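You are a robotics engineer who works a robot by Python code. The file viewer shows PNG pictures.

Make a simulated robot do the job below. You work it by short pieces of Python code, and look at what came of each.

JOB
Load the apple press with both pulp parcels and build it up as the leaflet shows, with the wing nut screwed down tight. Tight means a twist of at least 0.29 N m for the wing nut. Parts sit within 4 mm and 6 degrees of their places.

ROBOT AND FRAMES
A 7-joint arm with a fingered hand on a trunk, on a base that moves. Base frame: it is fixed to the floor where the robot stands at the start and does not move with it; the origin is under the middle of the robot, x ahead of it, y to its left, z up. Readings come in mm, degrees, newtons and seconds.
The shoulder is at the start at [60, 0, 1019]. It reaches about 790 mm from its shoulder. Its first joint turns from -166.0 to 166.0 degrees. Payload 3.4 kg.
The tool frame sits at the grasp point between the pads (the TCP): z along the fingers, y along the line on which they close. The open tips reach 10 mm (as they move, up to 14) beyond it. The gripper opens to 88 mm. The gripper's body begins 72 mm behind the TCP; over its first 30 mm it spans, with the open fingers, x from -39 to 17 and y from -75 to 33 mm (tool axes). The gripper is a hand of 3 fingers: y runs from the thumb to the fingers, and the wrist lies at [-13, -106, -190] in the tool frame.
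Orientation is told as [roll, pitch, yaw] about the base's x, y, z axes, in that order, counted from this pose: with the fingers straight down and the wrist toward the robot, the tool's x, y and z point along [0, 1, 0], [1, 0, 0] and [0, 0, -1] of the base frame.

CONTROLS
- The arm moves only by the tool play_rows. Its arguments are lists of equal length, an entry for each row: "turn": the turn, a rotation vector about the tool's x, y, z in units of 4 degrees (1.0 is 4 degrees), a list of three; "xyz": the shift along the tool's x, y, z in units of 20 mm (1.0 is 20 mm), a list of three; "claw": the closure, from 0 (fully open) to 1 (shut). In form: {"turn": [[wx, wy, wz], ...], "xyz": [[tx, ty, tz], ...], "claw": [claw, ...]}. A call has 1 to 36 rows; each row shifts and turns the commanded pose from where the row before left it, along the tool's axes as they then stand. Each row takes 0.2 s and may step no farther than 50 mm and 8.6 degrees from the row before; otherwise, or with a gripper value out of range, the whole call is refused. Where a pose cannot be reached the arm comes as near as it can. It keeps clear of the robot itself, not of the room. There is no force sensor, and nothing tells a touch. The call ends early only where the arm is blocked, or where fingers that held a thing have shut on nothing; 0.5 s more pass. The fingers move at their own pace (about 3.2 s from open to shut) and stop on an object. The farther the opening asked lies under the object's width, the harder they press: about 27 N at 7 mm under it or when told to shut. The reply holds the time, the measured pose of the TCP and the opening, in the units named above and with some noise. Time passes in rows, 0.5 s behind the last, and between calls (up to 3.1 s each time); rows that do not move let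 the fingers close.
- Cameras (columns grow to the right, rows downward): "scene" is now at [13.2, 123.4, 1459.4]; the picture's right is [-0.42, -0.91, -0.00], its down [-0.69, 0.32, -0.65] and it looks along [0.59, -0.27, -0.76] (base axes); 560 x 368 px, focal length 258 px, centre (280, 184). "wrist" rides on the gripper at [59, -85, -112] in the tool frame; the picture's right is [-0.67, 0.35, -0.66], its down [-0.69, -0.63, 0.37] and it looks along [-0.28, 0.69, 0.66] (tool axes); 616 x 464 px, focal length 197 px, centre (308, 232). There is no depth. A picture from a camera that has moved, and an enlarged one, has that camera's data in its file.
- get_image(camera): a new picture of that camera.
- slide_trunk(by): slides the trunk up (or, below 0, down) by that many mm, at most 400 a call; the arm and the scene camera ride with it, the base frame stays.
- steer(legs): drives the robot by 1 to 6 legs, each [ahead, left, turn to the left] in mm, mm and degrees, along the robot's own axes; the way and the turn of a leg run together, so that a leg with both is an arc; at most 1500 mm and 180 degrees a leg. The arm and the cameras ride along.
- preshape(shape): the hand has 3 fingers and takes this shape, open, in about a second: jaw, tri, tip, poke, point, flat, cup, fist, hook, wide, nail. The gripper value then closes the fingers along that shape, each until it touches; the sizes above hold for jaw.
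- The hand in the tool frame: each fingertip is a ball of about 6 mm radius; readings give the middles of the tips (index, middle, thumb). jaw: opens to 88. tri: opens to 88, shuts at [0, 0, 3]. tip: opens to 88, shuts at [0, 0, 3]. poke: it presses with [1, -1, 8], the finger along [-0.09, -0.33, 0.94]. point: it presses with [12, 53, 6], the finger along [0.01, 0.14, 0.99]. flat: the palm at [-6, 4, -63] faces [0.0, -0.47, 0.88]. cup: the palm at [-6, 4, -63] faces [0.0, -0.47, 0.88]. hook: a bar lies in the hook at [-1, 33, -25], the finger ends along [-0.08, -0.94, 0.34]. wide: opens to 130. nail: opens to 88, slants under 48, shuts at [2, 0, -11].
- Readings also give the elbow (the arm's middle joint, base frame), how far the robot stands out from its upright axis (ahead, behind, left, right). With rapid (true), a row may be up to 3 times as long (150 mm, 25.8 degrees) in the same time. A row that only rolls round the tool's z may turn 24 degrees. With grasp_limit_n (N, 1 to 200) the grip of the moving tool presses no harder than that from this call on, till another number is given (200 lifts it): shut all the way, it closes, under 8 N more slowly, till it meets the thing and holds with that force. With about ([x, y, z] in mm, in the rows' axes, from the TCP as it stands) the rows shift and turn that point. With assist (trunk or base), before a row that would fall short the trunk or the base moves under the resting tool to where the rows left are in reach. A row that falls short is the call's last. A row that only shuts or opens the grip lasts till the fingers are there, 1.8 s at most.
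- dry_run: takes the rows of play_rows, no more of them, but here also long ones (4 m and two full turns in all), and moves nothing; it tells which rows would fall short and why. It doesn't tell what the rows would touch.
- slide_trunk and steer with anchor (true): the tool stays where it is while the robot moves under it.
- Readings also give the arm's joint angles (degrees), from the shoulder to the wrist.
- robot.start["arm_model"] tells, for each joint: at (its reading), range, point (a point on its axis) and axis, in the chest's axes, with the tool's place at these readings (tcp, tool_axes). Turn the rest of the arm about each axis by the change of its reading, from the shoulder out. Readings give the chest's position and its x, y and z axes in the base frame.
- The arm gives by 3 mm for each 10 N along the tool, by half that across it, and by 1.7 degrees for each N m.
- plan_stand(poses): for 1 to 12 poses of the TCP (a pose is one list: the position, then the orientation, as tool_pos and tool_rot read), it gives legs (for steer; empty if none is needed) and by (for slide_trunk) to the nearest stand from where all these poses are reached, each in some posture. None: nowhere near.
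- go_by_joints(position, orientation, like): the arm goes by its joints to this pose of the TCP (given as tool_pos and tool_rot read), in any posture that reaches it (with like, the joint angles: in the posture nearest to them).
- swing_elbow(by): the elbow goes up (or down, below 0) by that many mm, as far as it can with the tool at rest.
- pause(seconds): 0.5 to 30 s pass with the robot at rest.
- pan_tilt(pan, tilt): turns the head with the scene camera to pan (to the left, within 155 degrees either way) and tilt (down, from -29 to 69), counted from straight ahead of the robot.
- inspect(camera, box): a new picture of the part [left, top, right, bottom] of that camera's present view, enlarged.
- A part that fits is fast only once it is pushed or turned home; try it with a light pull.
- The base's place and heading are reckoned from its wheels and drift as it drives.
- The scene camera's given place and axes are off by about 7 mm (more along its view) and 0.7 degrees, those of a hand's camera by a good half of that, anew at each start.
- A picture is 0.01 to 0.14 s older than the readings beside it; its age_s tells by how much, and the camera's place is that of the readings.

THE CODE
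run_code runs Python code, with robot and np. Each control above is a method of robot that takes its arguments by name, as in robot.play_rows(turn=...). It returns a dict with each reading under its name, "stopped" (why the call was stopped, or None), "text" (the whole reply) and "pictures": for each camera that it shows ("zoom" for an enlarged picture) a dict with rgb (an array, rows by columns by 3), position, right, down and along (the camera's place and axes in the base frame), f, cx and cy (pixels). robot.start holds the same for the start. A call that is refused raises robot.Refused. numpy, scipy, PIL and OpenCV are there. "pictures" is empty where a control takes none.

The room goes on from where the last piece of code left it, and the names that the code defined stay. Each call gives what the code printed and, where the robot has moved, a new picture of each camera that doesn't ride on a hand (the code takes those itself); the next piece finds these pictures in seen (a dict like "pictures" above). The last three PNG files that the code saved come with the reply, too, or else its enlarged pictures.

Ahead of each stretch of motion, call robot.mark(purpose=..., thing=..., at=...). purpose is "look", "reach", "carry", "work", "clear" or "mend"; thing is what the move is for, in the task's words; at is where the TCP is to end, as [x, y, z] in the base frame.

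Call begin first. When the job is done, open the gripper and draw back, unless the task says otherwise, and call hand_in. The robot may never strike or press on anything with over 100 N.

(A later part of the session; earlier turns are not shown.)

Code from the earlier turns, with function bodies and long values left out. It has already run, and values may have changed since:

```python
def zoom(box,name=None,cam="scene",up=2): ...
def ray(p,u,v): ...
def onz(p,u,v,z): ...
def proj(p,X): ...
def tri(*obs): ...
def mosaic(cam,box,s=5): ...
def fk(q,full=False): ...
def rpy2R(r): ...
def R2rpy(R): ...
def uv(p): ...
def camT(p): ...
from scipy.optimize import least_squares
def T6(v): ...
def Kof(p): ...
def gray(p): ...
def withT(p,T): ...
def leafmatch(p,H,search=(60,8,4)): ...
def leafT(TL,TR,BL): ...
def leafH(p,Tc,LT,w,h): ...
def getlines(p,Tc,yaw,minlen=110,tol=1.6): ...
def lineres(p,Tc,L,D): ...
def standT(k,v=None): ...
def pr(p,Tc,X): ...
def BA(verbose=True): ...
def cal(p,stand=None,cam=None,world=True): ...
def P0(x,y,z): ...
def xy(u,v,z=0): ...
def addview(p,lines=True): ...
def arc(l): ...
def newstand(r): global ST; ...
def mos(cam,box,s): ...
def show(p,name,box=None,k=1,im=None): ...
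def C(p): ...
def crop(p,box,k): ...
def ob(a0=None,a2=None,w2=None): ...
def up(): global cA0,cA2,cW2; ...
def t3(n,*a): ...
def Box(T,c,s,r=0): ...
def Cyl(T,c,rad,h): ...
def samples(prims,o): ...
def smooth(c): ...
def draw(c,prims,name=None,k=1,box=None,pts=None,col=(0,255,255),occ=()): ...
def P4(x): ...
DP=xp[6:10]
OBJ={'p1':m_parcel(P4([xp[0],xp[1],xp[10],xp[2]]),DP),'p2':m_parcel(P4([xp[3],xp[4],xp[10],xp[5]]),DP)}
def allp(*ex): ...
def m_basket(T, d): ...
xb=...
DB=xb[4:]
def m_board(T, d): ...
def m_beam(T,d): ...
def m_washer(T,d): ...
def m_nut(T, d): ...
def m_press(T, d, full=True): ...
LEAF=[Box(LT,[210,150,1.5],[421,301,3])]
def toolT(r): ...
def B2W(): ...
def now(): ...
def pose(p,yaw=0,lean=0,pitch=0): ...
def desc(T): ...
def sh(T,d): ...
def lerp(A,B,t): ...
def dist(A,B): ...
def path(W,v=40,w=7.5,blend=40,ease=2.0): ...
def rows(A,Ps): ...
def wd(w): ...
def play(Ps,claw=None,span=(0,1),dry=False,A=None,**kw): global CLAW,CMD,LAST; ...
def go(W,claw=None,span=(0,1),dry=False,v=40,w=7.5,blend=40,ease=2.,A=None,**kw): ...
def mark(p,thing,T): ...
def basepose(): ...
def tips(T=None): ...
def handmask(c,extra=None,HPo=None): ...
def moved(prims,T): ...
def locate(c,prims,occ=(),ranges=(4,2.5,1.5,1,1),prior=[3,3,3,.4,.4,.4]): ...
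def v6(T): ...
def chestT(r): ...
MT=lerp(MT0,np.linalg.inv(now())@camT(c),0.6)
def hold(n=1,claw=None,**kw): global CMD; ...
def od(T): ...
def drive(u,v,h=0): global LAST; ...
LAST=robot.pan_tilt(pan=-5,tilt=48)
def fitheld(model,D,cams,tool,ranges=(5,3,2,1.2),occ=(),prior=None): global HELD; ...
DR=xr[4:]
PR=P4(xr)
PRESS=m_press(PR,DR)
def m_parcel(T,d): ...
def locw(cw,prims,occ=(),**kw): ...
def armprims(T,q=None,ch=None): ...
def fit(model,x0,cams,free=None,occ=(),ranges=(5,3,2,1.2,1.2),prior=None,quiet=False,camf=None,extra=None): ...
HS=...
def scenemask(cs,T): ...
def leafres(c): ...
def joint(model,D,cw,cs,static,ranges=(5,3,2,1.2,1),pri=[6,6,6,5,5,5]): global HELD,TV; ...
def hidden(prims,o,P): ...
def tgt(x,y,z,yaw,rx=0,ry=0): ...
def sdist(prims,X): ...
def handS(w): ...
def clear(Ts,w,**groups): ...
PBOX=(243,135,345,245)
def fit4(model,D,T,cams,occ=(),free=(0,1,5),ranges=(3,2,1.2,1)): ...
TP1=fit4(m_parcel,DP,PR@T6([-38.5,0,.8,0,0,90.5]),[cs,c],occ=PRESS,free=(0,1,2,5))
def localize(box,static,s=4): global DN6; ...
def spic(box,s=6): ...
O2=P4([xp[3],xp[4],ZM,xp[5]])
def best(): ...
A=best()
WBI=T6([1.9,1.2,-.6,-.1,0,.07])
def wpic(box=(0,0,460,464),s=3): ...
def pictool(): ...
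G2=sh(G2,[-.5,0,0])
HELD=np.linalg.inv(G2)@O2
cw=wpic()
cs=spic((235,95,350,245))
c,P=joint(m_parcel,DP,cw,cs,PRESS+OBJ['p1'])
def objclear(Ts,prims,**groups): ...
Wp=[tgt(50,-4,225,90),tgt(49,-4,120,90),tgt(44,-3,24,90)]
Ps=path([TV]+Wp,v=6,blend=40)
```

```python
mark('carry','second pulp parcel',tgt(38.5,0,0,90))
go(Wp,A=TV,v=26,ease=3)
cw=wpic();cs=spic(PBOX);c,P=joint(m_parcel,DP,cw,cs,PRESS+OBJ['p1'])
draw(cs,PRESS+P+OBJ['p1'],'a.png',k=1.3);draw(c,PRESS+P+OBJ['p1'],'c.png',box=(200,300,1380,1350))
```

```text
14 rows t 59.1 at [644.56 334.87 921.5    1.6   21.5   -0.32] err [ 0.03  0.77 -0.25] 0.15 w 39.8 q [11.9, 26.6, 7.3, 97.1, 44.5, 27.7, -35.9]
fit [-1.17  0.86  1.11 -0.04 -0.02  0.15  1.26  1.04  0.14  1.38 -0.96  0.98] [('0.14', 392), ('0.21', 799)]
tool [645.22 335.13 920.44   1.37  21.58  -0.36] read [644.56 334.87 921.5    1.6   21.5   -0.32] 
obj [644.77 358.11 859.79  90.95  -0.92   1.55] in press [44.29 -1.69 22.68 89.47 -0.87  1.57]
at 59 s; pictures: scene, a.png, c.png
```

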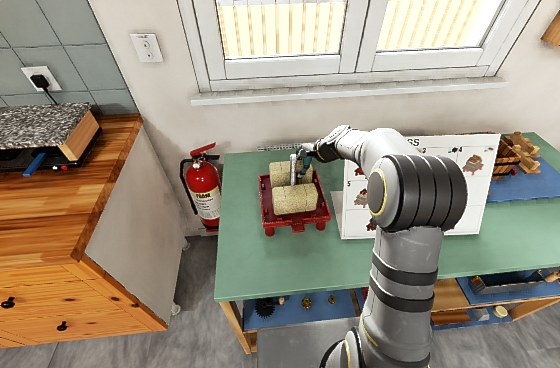

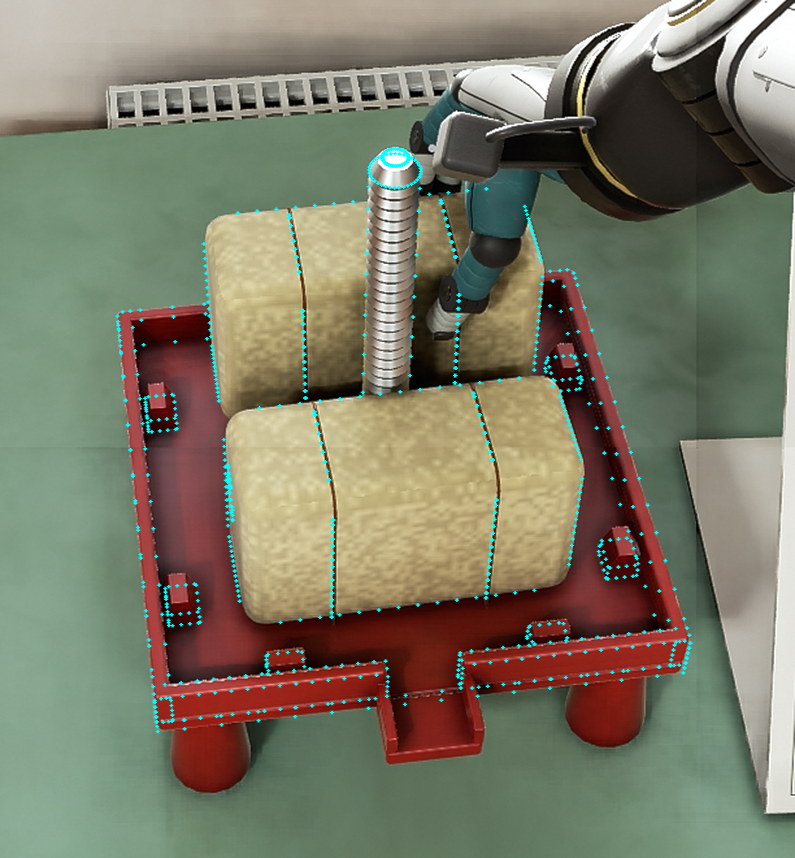

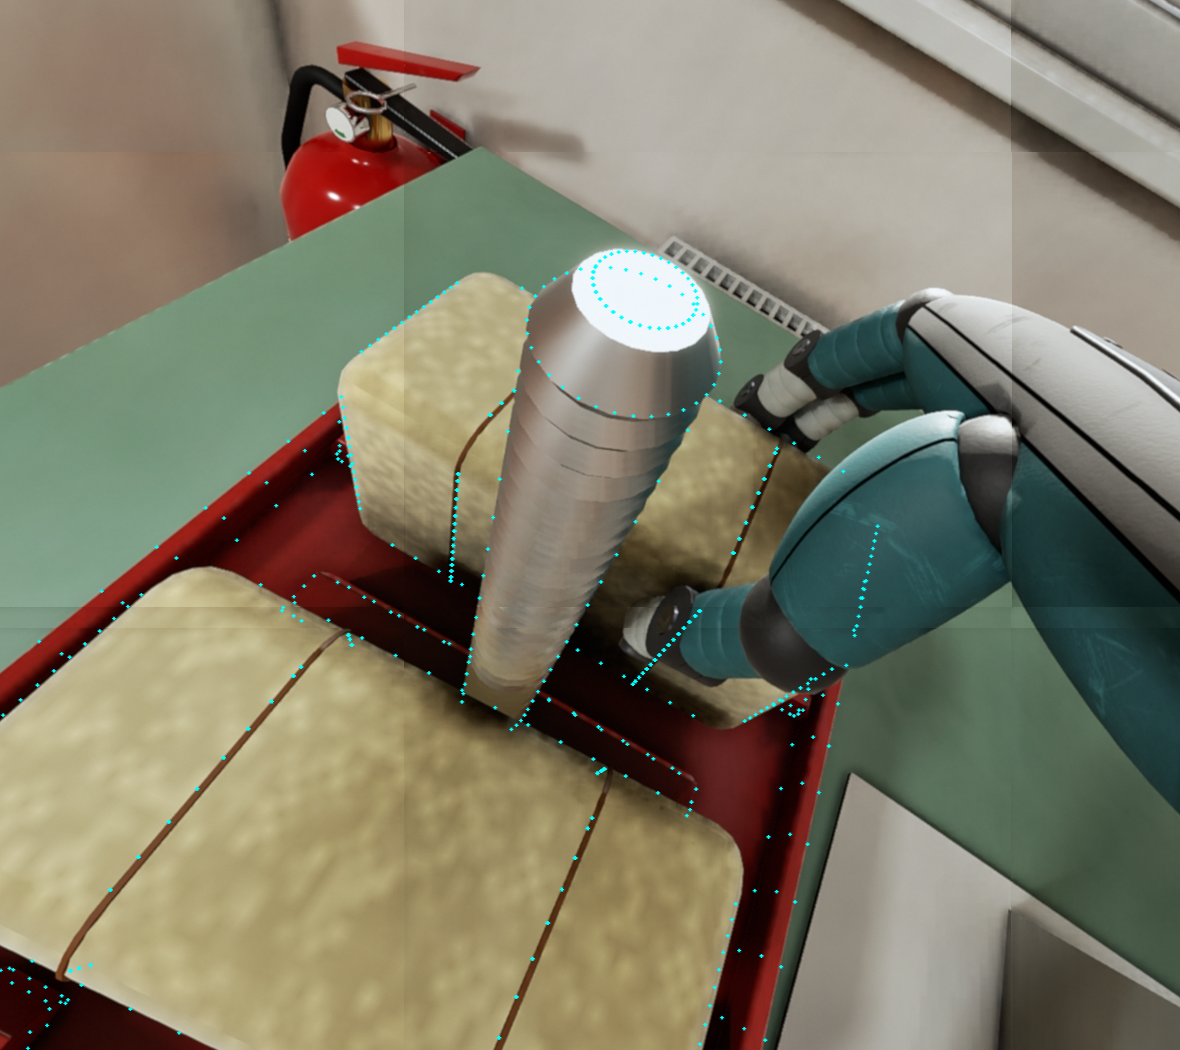

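```python
DR[9]=5.5;DR[8]=177.3;PRESS=m_press(PR,DR)
go([tgt(38.8,0,10,90,0,.7),tgt(38.8,0,0.2,90,0,.7)],A=TV,v=7,blend=5)
cw=wpic();cs=spic(PBOX);c,P=joint(m_parcel,DP,cw,cs,PRESS+OBJ['p1'])
draw(c,PRESS+P+OBJ['p1'],'c.png',box=(200,200,1380,1350),k=.8)
```

```text
6 rows t 60.9 at [639.09 334.45 898.4    2.34  22.3    0.32] err [ 0.08 -1.27  0.81] 0.35 w 39.8 q [16.2, 28.3, 11.6, 100.2, 50.3, 24.4, -44.3]
fit [-0.18  1.    1.19 -0.01  0.07  0.02  0.31  0.11 -0.79  0.5  -0.85 -0.53] [('0.11', 337), ('0.26', 790)]
tool [638.95 334.92 897.72   2.31  22.38   0.41] read [639.09 334.45 898.4    2.34  22.3    0.32] 
obj [638.56 357.84 837.89  92.28  -0.98   1.07] in press [38.08 -1.8   0.79 90.79 -0.95  1.1 ]
at 61 s; pictures: scene, c.png
```

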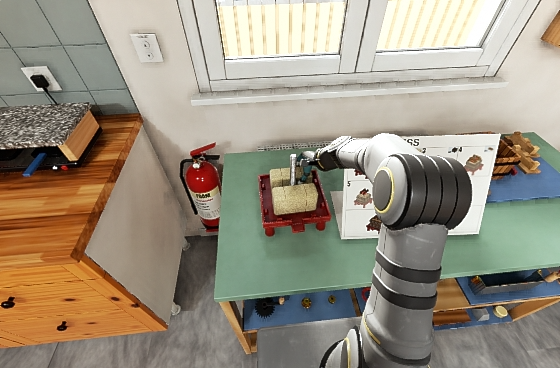

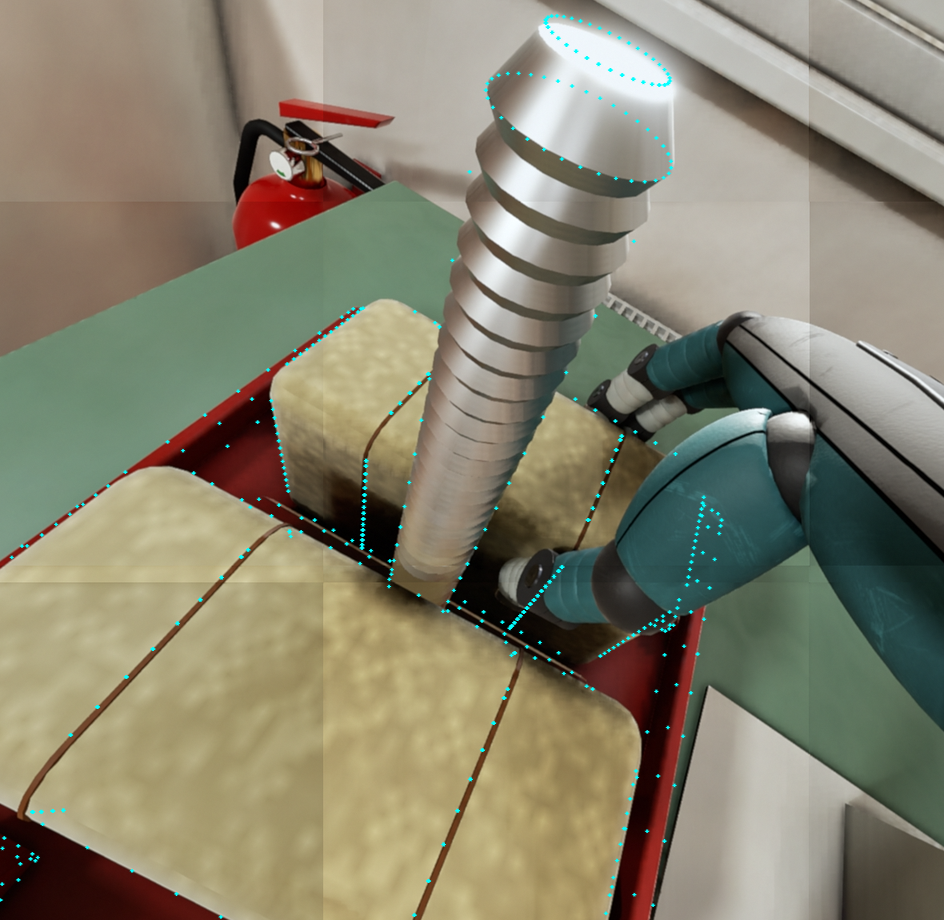

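```python
T1=tgt(38.6,0.2,0.6,90.4,0,.6)
play([lerp(TV,T1,.6),T1,T1,T1],[1,1,1,wd(59)],A=TV)
print(LAST['fingertips'])
cw=wpic();cs=spic(PBOX);c,P=joint(m_parcel,DP,cw,cs,PRESS+OBJ['p1']);TP2=TV@HELD
draw(c,PRESS+P+OBJ['p1'],'c.png',box=(500,500,1300,1200),k=1.2)
```

```text
4 rows t 62.9 at [637.93 336.11 898.6    2.11  23.2    0.98] err [-0.83  0.17  1.46] 0.13 w 59.1 q [17.7, 28.3, 13.3, 101.1, 52.7, 23.4, -46.5]
[[5.1, 35.9, 2.6], [-9.3, 36.2, 3.5], [0.1, -36.6, 1.7]]
fit [-0.81  0.99  1.76  0.05  0.12  0.1  -0.84  0.29 -0.72  0.95 -0.78  0.27] [('0.12', 341), ('0.23', 787)]
tool [638.57 336.57 897.1    2.07  23.3    1.11] read [637.93 336.11 898.6    2.11  23.2    0.98] 
obj [638.3  358.57 837.66  91.88  -0.85   1.42] in press [37.84 -1.07  0.56 90.4  -0.81  1.44]
at 63 s; pictures: scene, c.png
```

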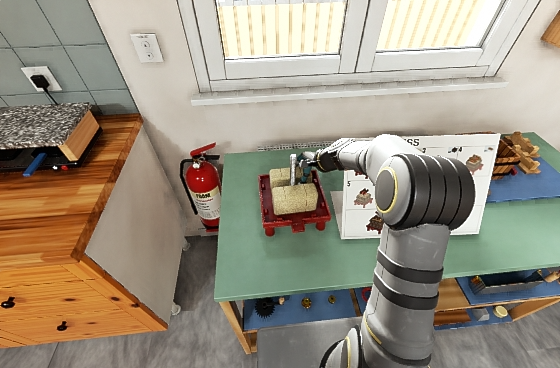

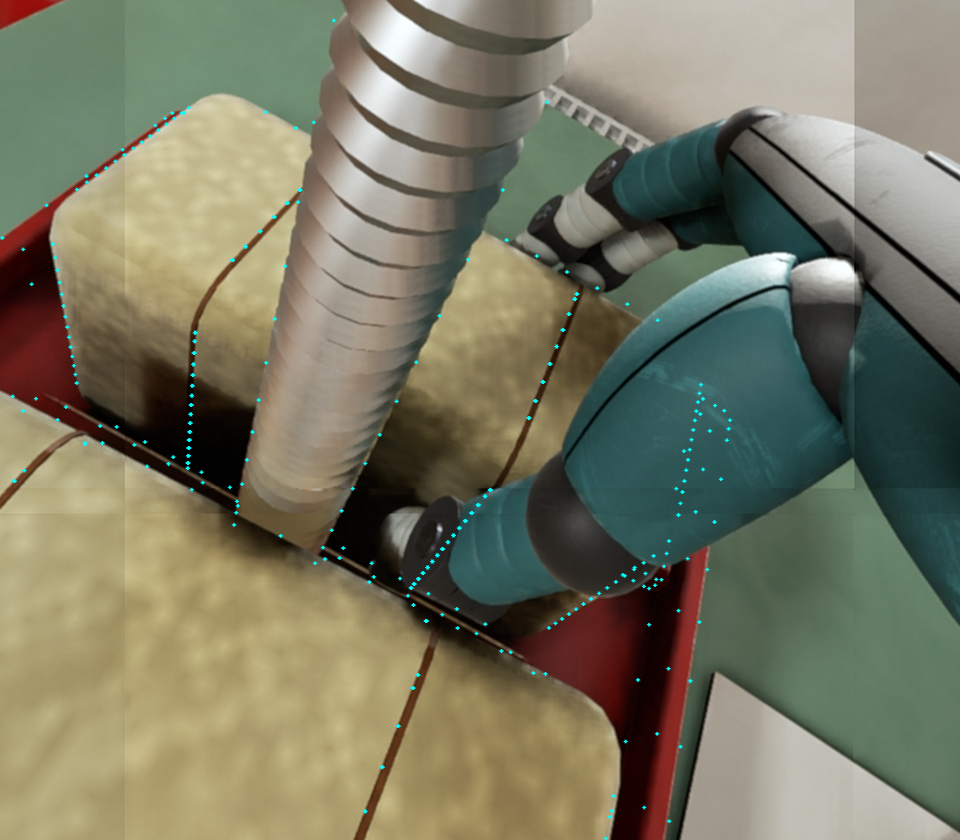

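```python
Wp=[sh(TV,[1,-8,35]),sh(TV,[0,-10,160]),pose([530,335,1105],40,0,-12)]
Ps=path([TV]+Wp,v=5,blend=[15,50])
clear(Ps,60,press=PRESS,leaf=LEAF,p1=OBJ['p1'][:1],p2=P[:1])
mark('clear','second pulp parcel',Wp[-1])
go(Wp,A=TV,v=[16,36,36],blend=[15,50],claw=wd(26),span=(.35,1))
cs=spic((235,85,350,245));cw=wpic()
TP2=PR@T6([38.5,-.7,.4,0,0,90.4])
c,_=joint(None,None,cw,cs,PRESS+OBJ['p1']+m_parcel(TP2,DP))
TP2=fit4(m_parcel,DP,TP2,[cs,c],occ=PRESS+OBJ['p1'],free=(0,1,2,5));OBJ['p2']=m_parcel(TP2,DP)
TP1=fit4(m_parcel,DP,TP1,[cs,c],occ=PRESS,free=(0,1,2,5));OBJ['p1']=m_parcel(TP1,DP)
draw(cs,PRESS+OBJ['p1']+OBJ['p2'],'a.png',k=1.5,pts=tips(TV));draw(c,PRESS+OBJ['p1']+OBJ['p2'],'b.png',pts=tips(TV));print(LAST['fingertips'])
```

```text
clear press 6.5 row 0 (0, -36.0, 3)
  clear leaf 21.1 row 6 (-12, -48, -113)
  clear p1 -0.2 row 0 (0, -39.4, -15)
  clear p2 1.1 row 3 (5, 36.0, 3)
14 rows t 66.3 at [ 528.99  334.59 1106.2    40.12    0.    -11.9 ] err [-1.01 -0.41  1.2 ] 0.16 w 24.0 q [8.4, 5.4, 7.0, 83.8, 16.6, 72.3, -44.4]
leaflet pts 48 0.18
fit [ 0.11  0.24 -1.38  0.06 -0.06  0.08  0.    0.    0.    0.    0.    0.  ] [('0.39', 855), ('0.27', 849)]
tool [ 529.38  334.21 1106.01   40.     -0.13  -11.87] read [ 528.99  334.59 1106.2    40.12    0.    -11.9 ] 
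obj [ 521.1   322.76 1044.22  133.68  -27.51   -5.68] in press [-80.25 -33.83 207.12 132.01 -27.64  -4.91]
fit [-0.3   0.5   1.11  0.    0.    0.81] [('0.20', 149), ('0.30', 181)]
[638.46 358.64 838.61  92.7    0.     0.  ] in press [38.01 -1.    1.51 91.21  0.    0.  ]
fit [-0.08  0.29  0.68  0.    0.   -0.04] [('0.23', 234), ('0.21', 229)]
[562.53 357.9  838.01  92.71   0.     0.  ] in press [-37.92   0.23   0.91  91.23   0.     0.  ]
[[4.9, 17.9, 3.1], [-9.7, 18.7, 3.4], [0.1, -18.3, 3.5]]
at 66 s; pictures: scene, a.png, b.png
```

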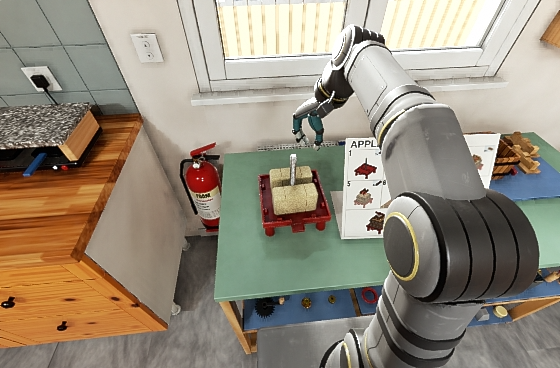

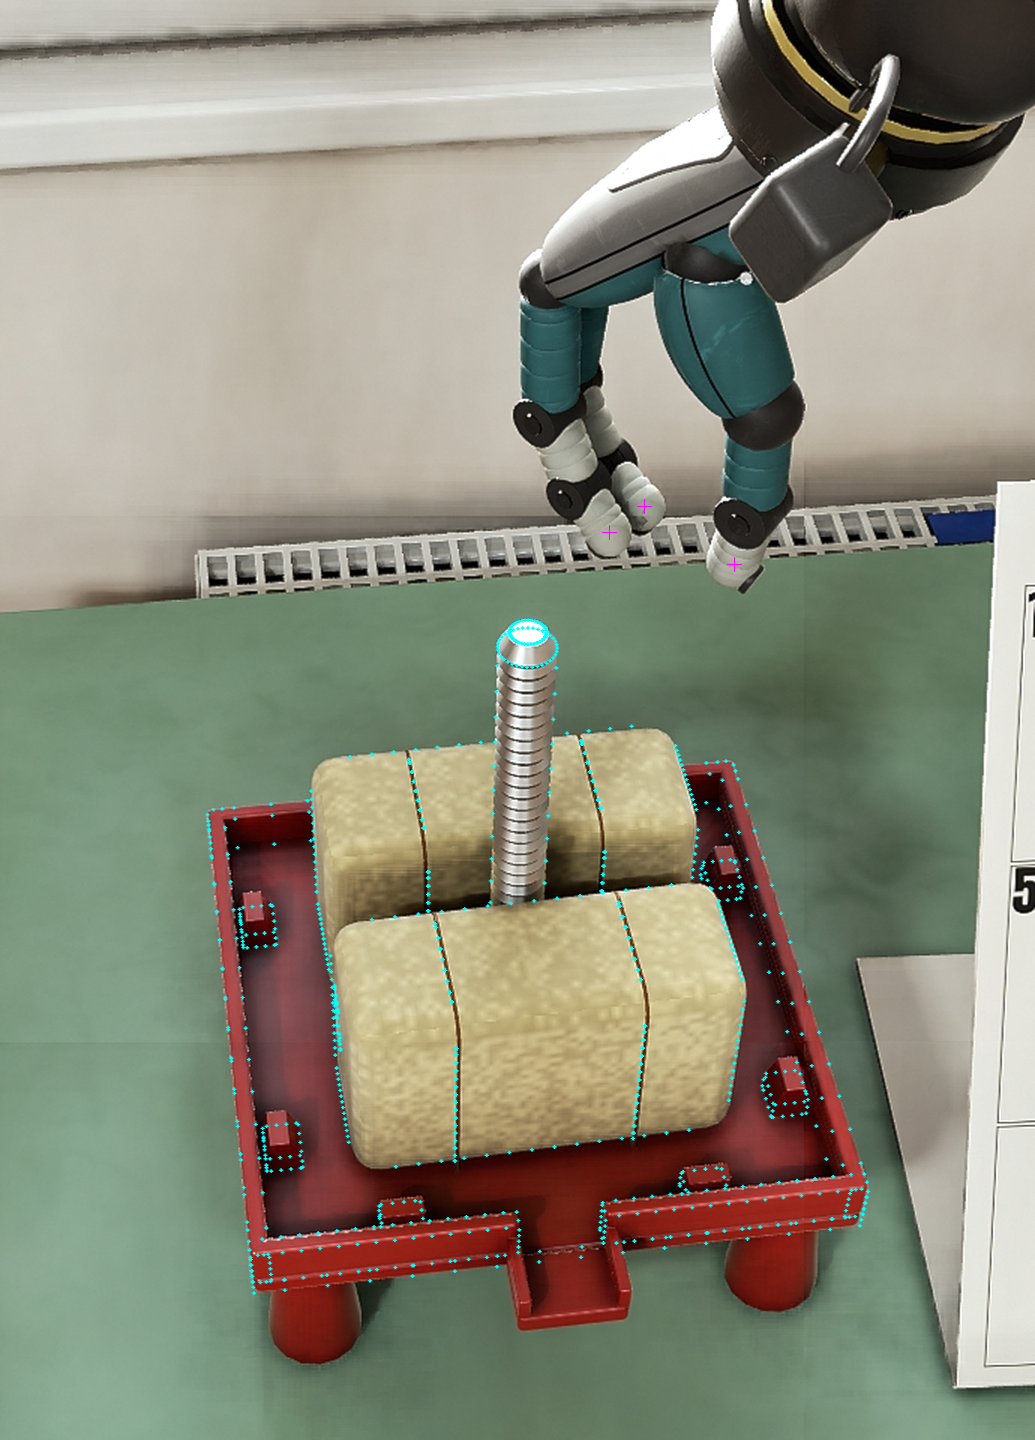

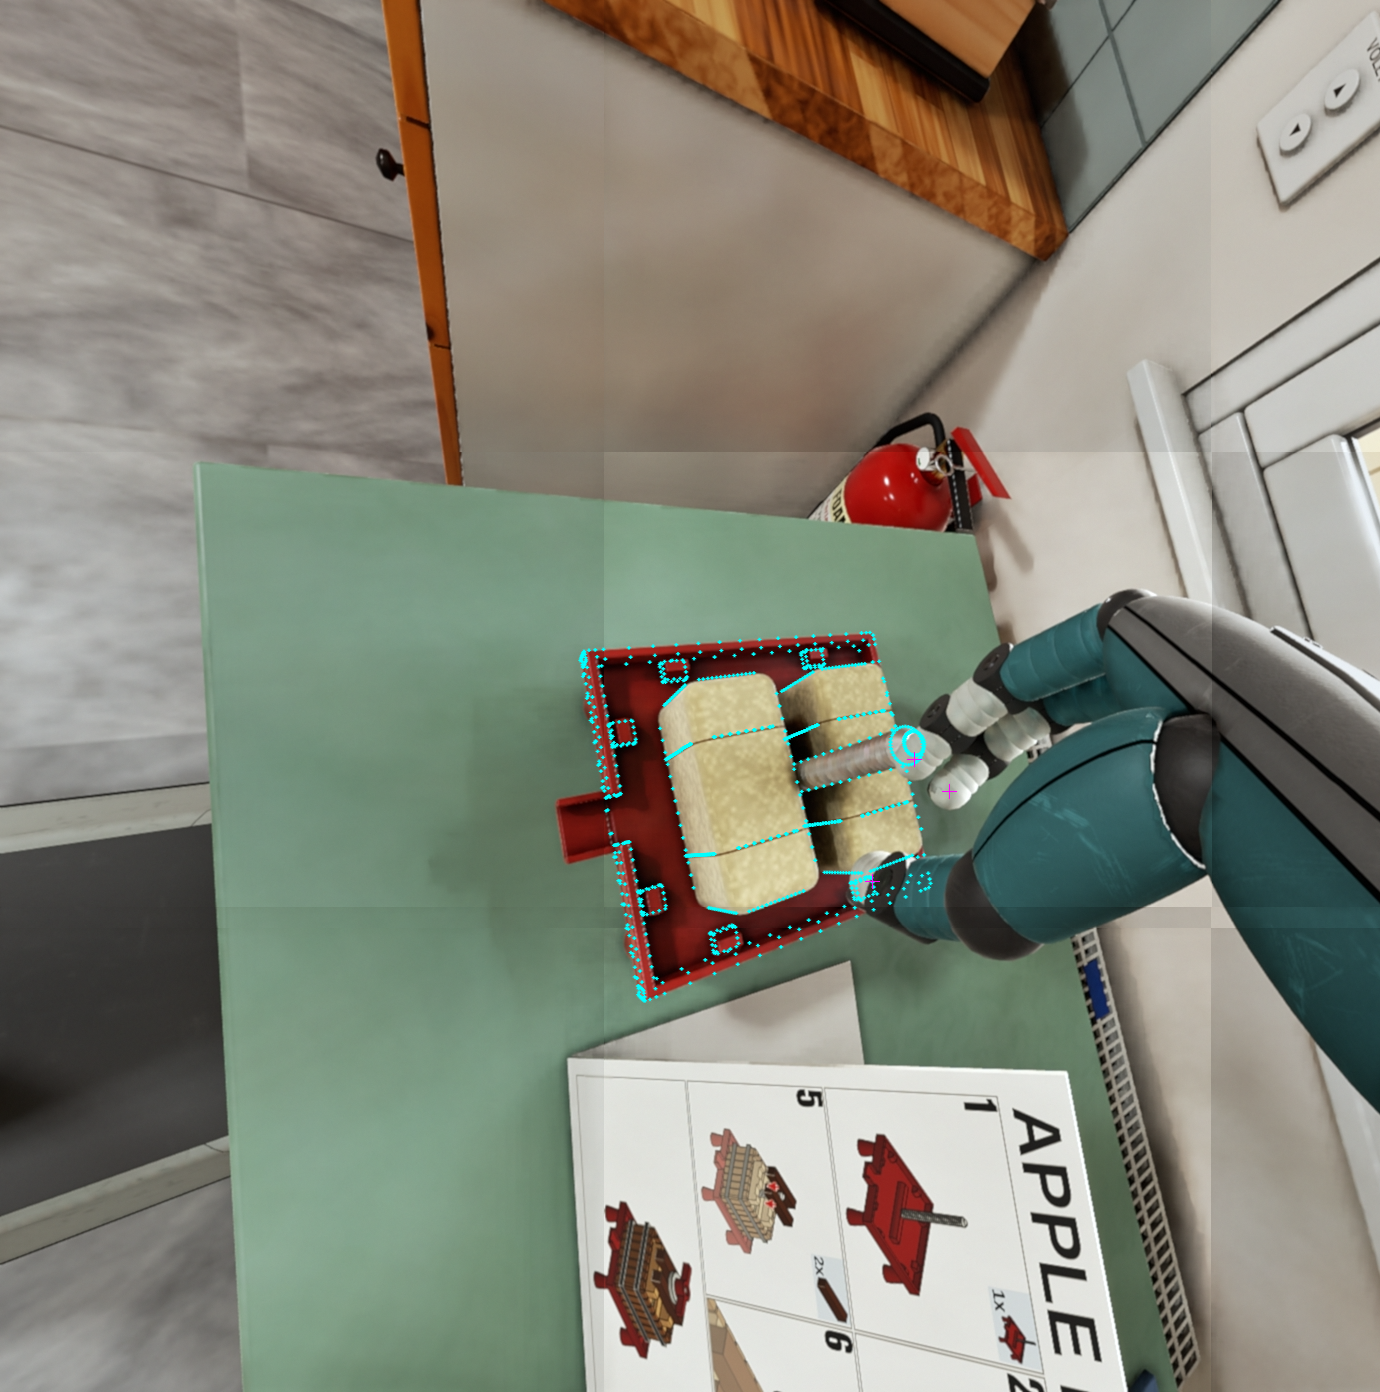

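```python
cw2=wpic((270,180,400,330),6);c2=withT(cw2,TV@MT);cs2=crop(cs,(300,130,570,420),4)
show(c2,'a.png',k=1.5);show(cs2,'b.png')
```

```text
at 66 s; pictures: a.png, b.png
```

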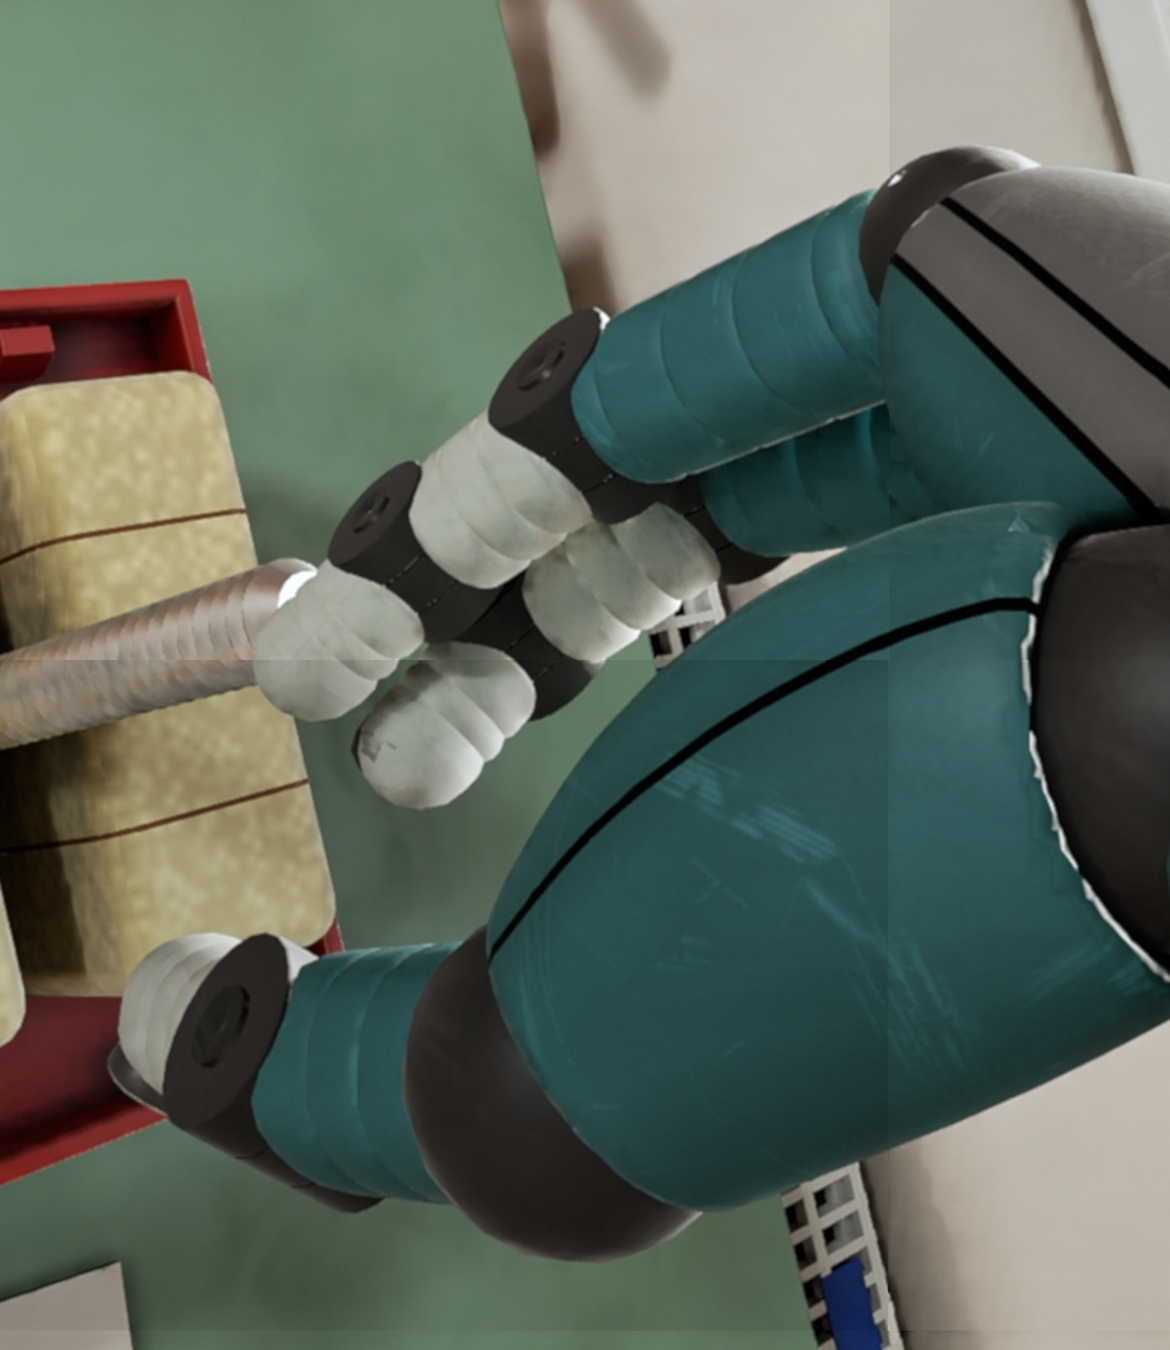

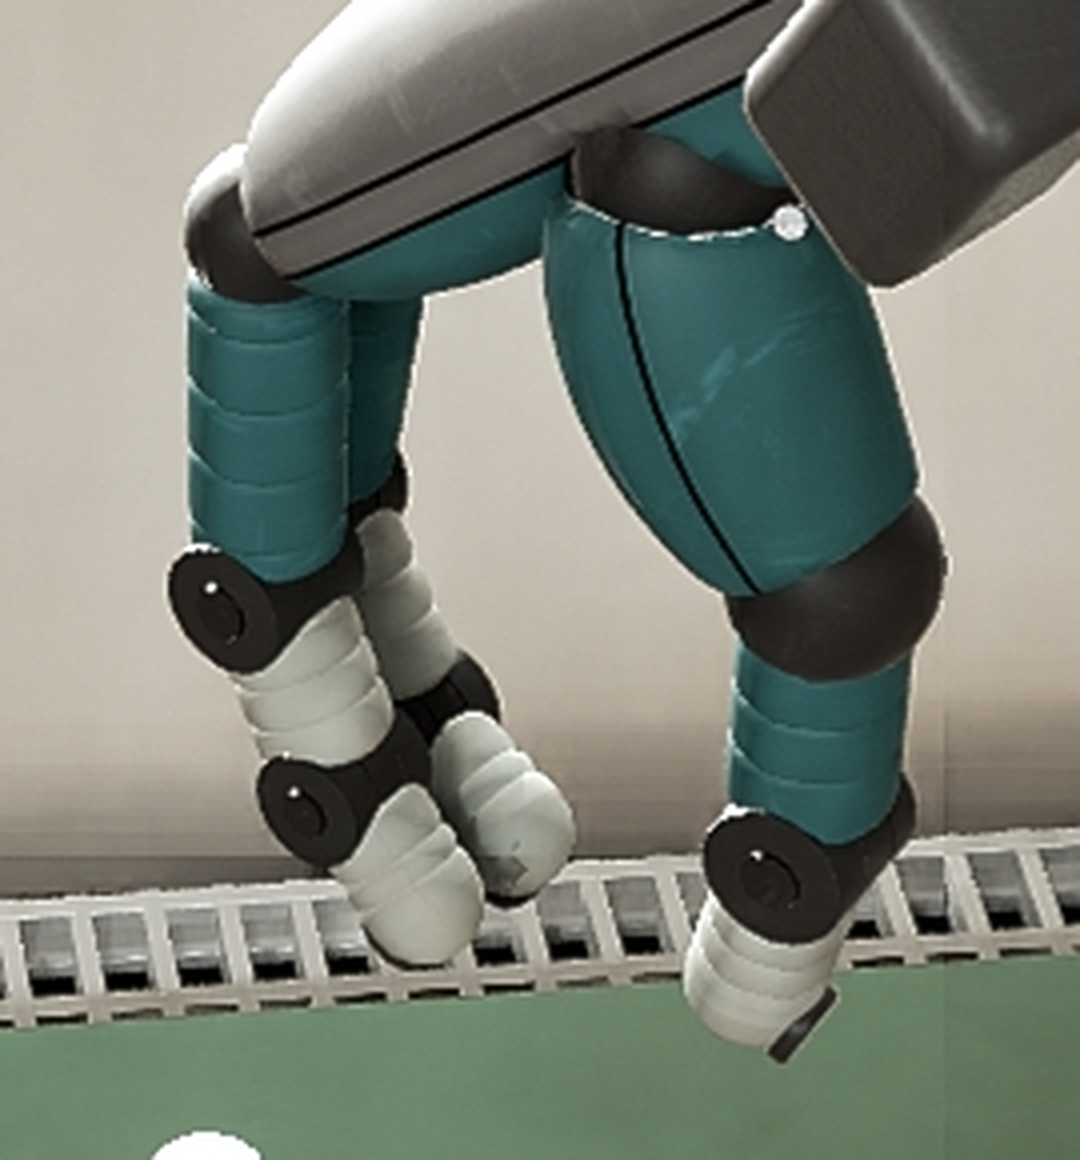

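```python
Ti=np.linalg.inv(TV)
for n,a,b in [('iDIP',(304,812),(373,513)),('iPIP',(221,612),(542,370)),('tIP',(769,880),(221,1025)),('itip',(421,905),(317,660)),('mtip',(516,835),(420,748)),('ttip',(757,978),(195,1012)),('tMCP',(835,575),(595,1080)),('iMCP',(275,225),(965,250))]:
    X,e=tri((cs2,*a),(c2,b[0]/1.5,b[1]/1.5));print(n,(Ti@np.r_[X,1])[:3],e,'mm/px',np.linalg.norm(X-cs2['position'])/cs2['f'])
```

```text
iDIP [11.15 26.24 -7.26] [0.1, 0.1] mm/px 0.09586203513580728
iPIP [ 12.96  31.83 -27.72] [0.2, 0.2] mm/px 0.09466917090416778
tIP [  6.52 -26.   -13.24] [0.1, 0.1] mm/px 0.09084995351325098
itip [ 3.55 19.78  4.96] [0.2, 0.2] mm/px 0.09696063795047959
mtip [-9.94 19.62  4.07] [0.1, 0.1] mm/px 0.09822342268708012
ttip [ -0.1  -17.49   3.17] [0.5, 0.5] mm/px 0.09367909851891891
tMCP [ -3.9  -27.27 -38.78] [0.0, 0.0] mm/px 0.08982538524323012
iMCP [ 10.02  21.59 -67.12] [0.1, 0.1] mm/px 0.09110761089617099
at 66 s; pictures: none, as the robot has not moved
```

```python
def handS(w):
    h=w/2+6;I=lambda *y:np.interp(w,[6,24,53,74,88],y)
    return [((4.5,h,3.5),6.2),((-9.5,h,3.5),6.2),((0,-h,3),6.7),((4.5,I(18,26.3,41,52,46),I(-7,-7,-5,-3,-9)),6.5),((-11,I(19,27,42,53,58),I(-7,-7,-5,-3,-4)),6.5),
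            ((6,I(27,32,41,47,38),-27),7.5),((-12,I(31,36,45,50,52),-27),7.5),((8,I(24,27,31,34,30),-47),7.5),((-11,I(27,30,34,37,38),-47),7.5),((10,22,-67),9),((-10,25,-67),10),
            ((-1,-I(19.5,26.3,37,44.5,44.5),-14),8),((-2,-I(22,27,34,39,40),-27),8),((-3,-I(24,27.3,32,35,35),-40),9.5),((1,-I(17,19,22,24,24),-60),15)]+HS[7:14]+HS[18:]
def armclear(prims):
    e=(B2W()@np.r_[LAST['elbow'],1])[:3];w_=(now()@np.r_[-13,-106,-190,1])[:3];t=np.linspace(0,1,15)
    print('  forearm clear %.0f'%(sdist(prims,w_+np.outer(t,e-w_))-48-12*t).min(),'elbow',e)
OB=P4(xb)
GB=pose((OB@np.r_[0,72.1,72,1])[:3],90+xb[3],-17,-29)@T6([1,0,-3.3,0,0,0]);print(desc(GB),GB@np.r_[-13,-106,-190,1])
mark('reach','basket',GB)
drive(65,-370,-0.3)
cs=localize((20,130,420,290),allp('p1','p2'))
A=best();Wp=[sh(GB,[-25,-15,170]),sh(GB,[0,0,65])]
clear(path([A]+Wp,v=5),30,basket=OBJ['basket'],leaf=LEAF);clear([GB],30,basket=OBJ['basket'],leaf=LEAF);clear([GB],9,basket=OBJ['basket'])
go(Wp+[GB],A=A,dry=True);show(cs,'a.png',k=.4)
```

```text
[ 719.39 -272.39  864.47   90.13  -17.    -29.  ] [ 668.21 -273.1  1076.33    1.  ]
leg [   7.87 -670.97    0.08] None t 70.0 [  59.64 -379.93   -0.28] [522.0, 273.0, 281.0, 281.0] w 24.8
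leaflet pts 158 0.04
fit [ 0.16 -0.06  0.   -0.   -0.04 -0.04 -0.01  0.    0.  ] [('0.37', 1972)]
stand [ 2.4   0.5   0.01  0.    0.06  0.07 -0.01 -0.01  0.01] [  61.82 -378.81   -0.27]
  clear basket 23.2 row 59 (4.5, 21.0, 3.5)
  clear leaf 72.8 row 24 (6, np.float64(33.86206896551724), -27)
  clear basket 4.8 row 0 (-2, np.float64(-28.448275862068964), -27)
  clear leaf 60.2 row 0 (-13, -106, -190)
  clear basket -2.3 row 0 (-9.5, 10.5, 3.5)
13 rows: every row is in reach
fingertips at the last pose, as now bent (base frame): [[629.0, -434.0, 851.0], [641.0, -438.0, 855.0], [619.0, -467.0, 871.0]]
at 70 s; pictures: scene, a.png
```

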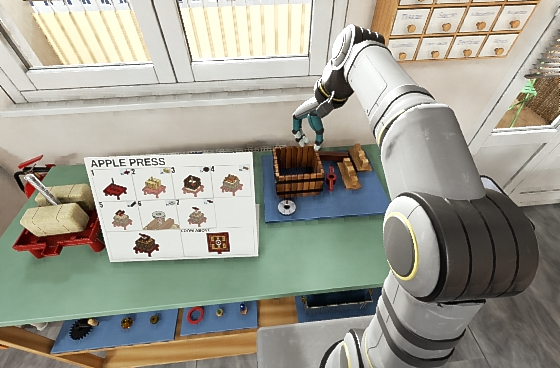

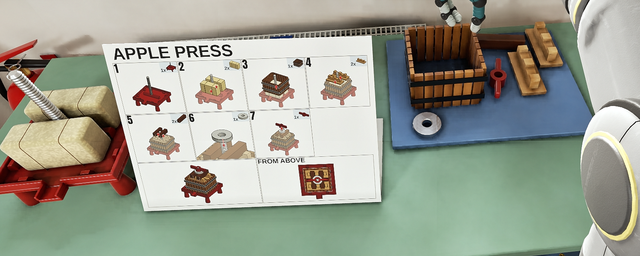

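```python
GB=pose((OB@np.r_[0,72.1,69,1])[:3],90+xb[3],-16,-25)@T6([1,0,-3.3,0,0,0])
Wp=[sh(GB,[-25,-15,170]),sh(GB,[0,1,58])]
go(Wp,A=A,v=[40,28],claw=wd(32))
armclear(LEAF)
cw=wpic((0,0,616,464));cs=spic((235,120,385,230),5)
c,_=joint(None,None,cw,cs,allp('p1','p2'))
draw(c,allp('p1','p2'),'a.png',k=.7)
```

```text
13 rows t 73.0 at [ 719.22 -271.37  919.1    90.37  -15.93  -25.13] err [-0.18  0.23 -0.5 ] 0.25 w 30.7 q [-5.4, 59.7, 12.2, 35.4, -1.4, 67.8, -81.9]
  forearm clear 78 elbow [ 363.97 -348.26 1121.4 ]
fit [-1.25  0.05 -0.26  0.06 -0.05  0.01  0.    0.    0.    0.    0.    0.  ] [('0.16', 1282), ('0.31', 859)]
tool [ 718.85 -271.57  918.46   90.29  -16.04  -25.2 ] read [ 719.22 -271.37  919.1    90.37  -15.93  -25.13] 
obj [ 737.91 -299.07  864.63 -168.39  -25.1   -42.98] in press [ 120.4  -661.06   27.53 -169.6   -26.1   -42.45]
at 73 s; pictures: scene, a.png
```

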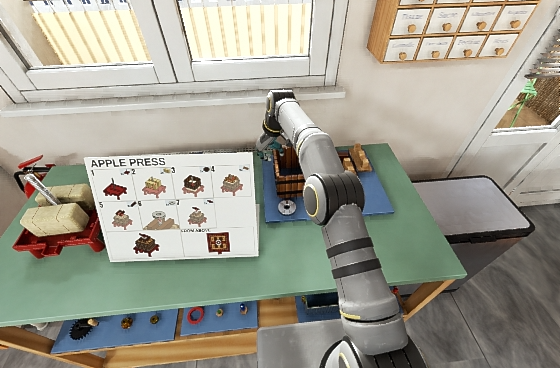

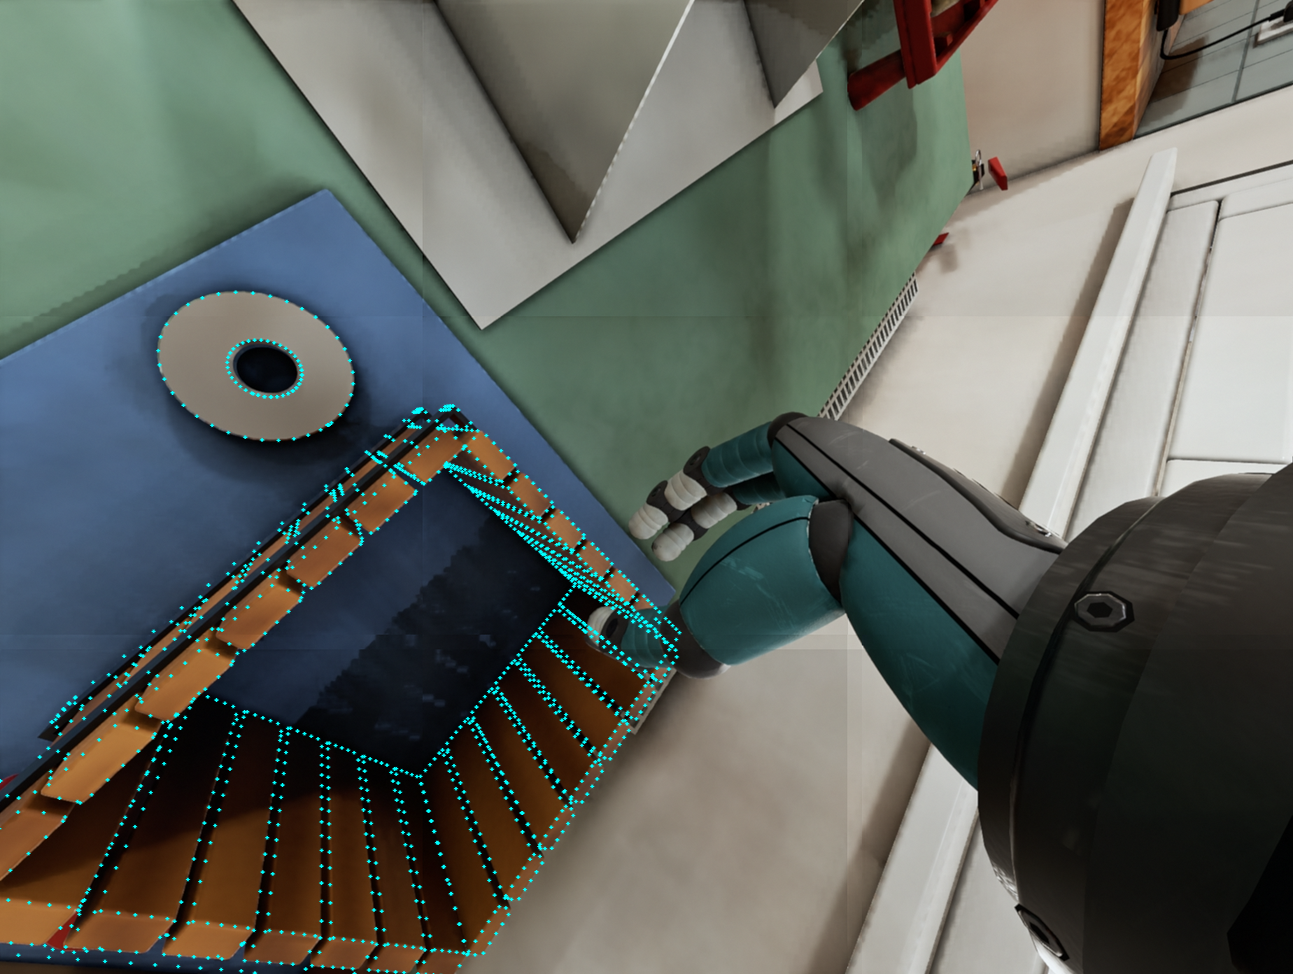

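```python
go([GB],A=TV,v=14)
play([GB],[1],A=GB);print(LAST['fingertips'])
HELD=np.linalg.inv(GB)@OB
REST=['w','n','b1','b2','m1']
def rest(): return [q for k in REST for q in OBJ[k]]
cw=wpic((0,0,616,464));cs=spic((235,120,385,230),5)
c,P=joint(m_basket,DB,cw,cs,rest(),ranges=(4,3,2,1.2,1))
draw(c,P,'a.png',box=(0,400,1300,1392))
```

```text
7 rows t 74.7 at [ 720.48 -273.    863.5    90.37  -15.93  -25.13] err [ 1.08 -0.4   1.9 ] 0.25 w 30.7 q [-4.5, 61.8, 12.3, 42.1, -1.4, 59.0, -83.0]
1 rows t 76.2 at [ 720.5  -272.68  863.1    90.28  -15.9   -24.6 ] err [ 1.1  -0.09  1.5 ] 0.47 w 11.2 q [-4.1, 61.8, 12.7, 42.3, -1.0, 58.9, -83.5]
[[2.6, 10.9, 3.5], [-8.6, 10.5, 3.5], [0.6, -7.8, 1.6]]
fit [-1.09 -1.17 -1.2   0.08 -0.07  0.07 -0.96  2.11  2.19 -0.44 -1.07  3.29] [('0.33', 389), ('0.36', 634)]
tool [ 721.83 -272.13  864.28   90.16  -16.1   -24.56] read [ 720.5  -272.68  863.1    90.28  -15.9   -24.6 ] 
obj [ 725.87 -342.72  788.31   -2.07    1.51   -2.48] in press [ 107.24 -704.39  -48.79   -3.55    1.44   -2.52]
at 76 s; pictures: scene, a.png
```

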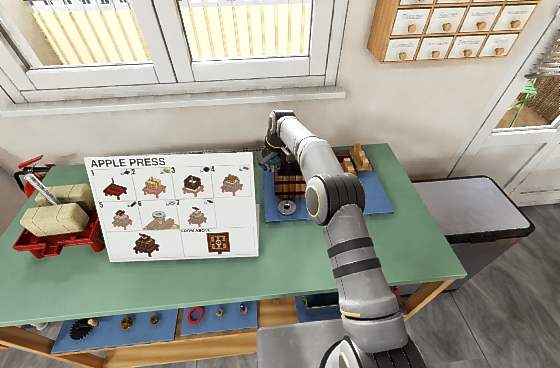

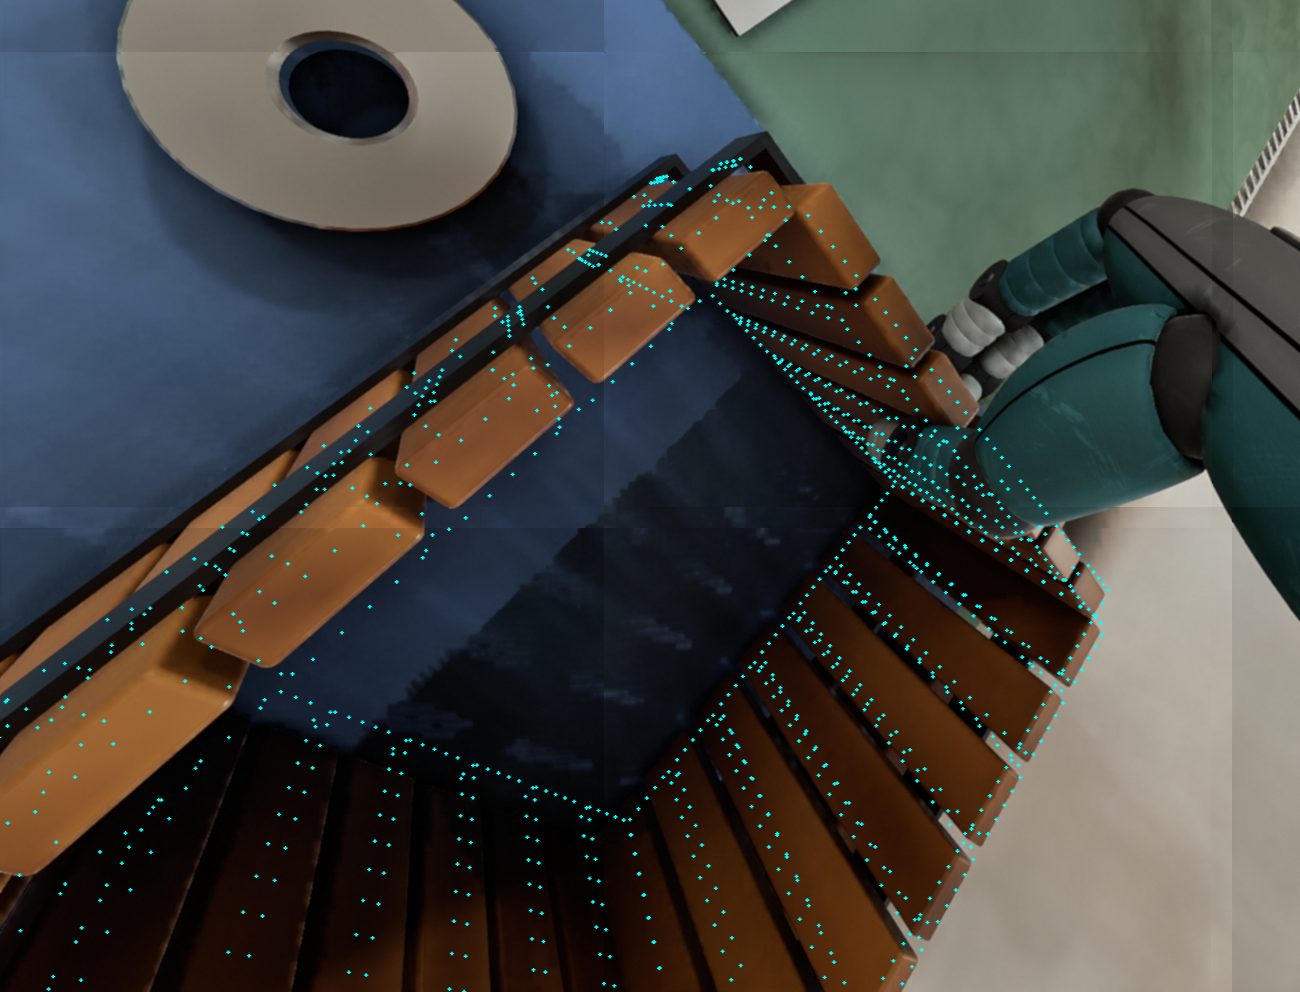

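```python
def pnp(T0_,obs):
    f=lambda x:np.concatenate([(pr(c,camT(c),(T0_@T6(x)@np.r_[X,1])[:3])[0]-q) for c,q,X in obs])
    r=least_squares(f,np.zeros(6),loss='soft_l1',f_scale=3);print('pnp',np.round(r.fun,0));return T0_@T6(r.x)
cwl=locw(cw,rest(),occ=P,prior=[1.5,1.5,1.5,.15,.15,.15])
ob_=[(cwl,(a,b+400),(x,y,99.8)) for a,b,x,y in [(765,171,-76,68.4),(793,205,-68.3,68.4),(715,281,-68.3,51.6),(695,299,-68.3,48.4),(596,384,-68.3,31.6),(574,404,-68.3,28.4),(452,509,-68.3,11.6),(425,535,-68.3,8.4),(270,668,-68.3,-8.4),(829,184,-68.4,76),(879,261,-51.6,76),(857,289,-51.6,68.3),(1085,655,72,60),(1043,720,72,40),(997,800,72,20),(945,895,72,0)]]
T=pnp(OB,ob_);print(od(T));HELD=np.linalg.inv(cwl['tool'])@T
c,P=joint(m_basket,DB,cwl,cs,rest(),ranges=(1.5,1.2,1))
draw(c,P,'a.png',box=(0,400,1300,1392),k=.8);draw(cs,P,'b.png',k=2)
```

```text
fit [-2.36  0.49  0.6  -0.   -0.01 -0.01] [('0.09', 89)]
tool [ 720.62 -273.1   860.59   90.2   -16.01  -24.5 ] read [ 720.5  -272.68  863.1    90.28  -15.9   -24.6 ]
pnp [-0. -2.  2.  5. -3.  2.  0. -1. -1.  1.  0. -1. -0.  2.  1. -2.  1.  0. -0. -4.  4. -1. -4.  1. -2. -4. -1.  4. -0.  4.  1. -1.]
[ 716.22 -344.1   790.03   -3.97    0.1    -0.24]
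fit [-0.32 -0.02 -0.57  0.03 -0.03 -0.05 -0.2  -0.32  1.11  0.73  0.3   0.13] [('0.14', 888), ('0.25', 685)]
tool [ 720.78 -272.88  861.19   90.27  -16.01  -24.55] read [ 720.5  -272.68  863.1    90.28  -15.9   -24.6 ] 
obj [ 716.08 -345.44  790.71   -4.35   -0.58   -0.02] in press [  97.39 -706.85  -46.4    -5.84   -0.58   -0.01]
at 76 s; pictures: a.png, b.png
```

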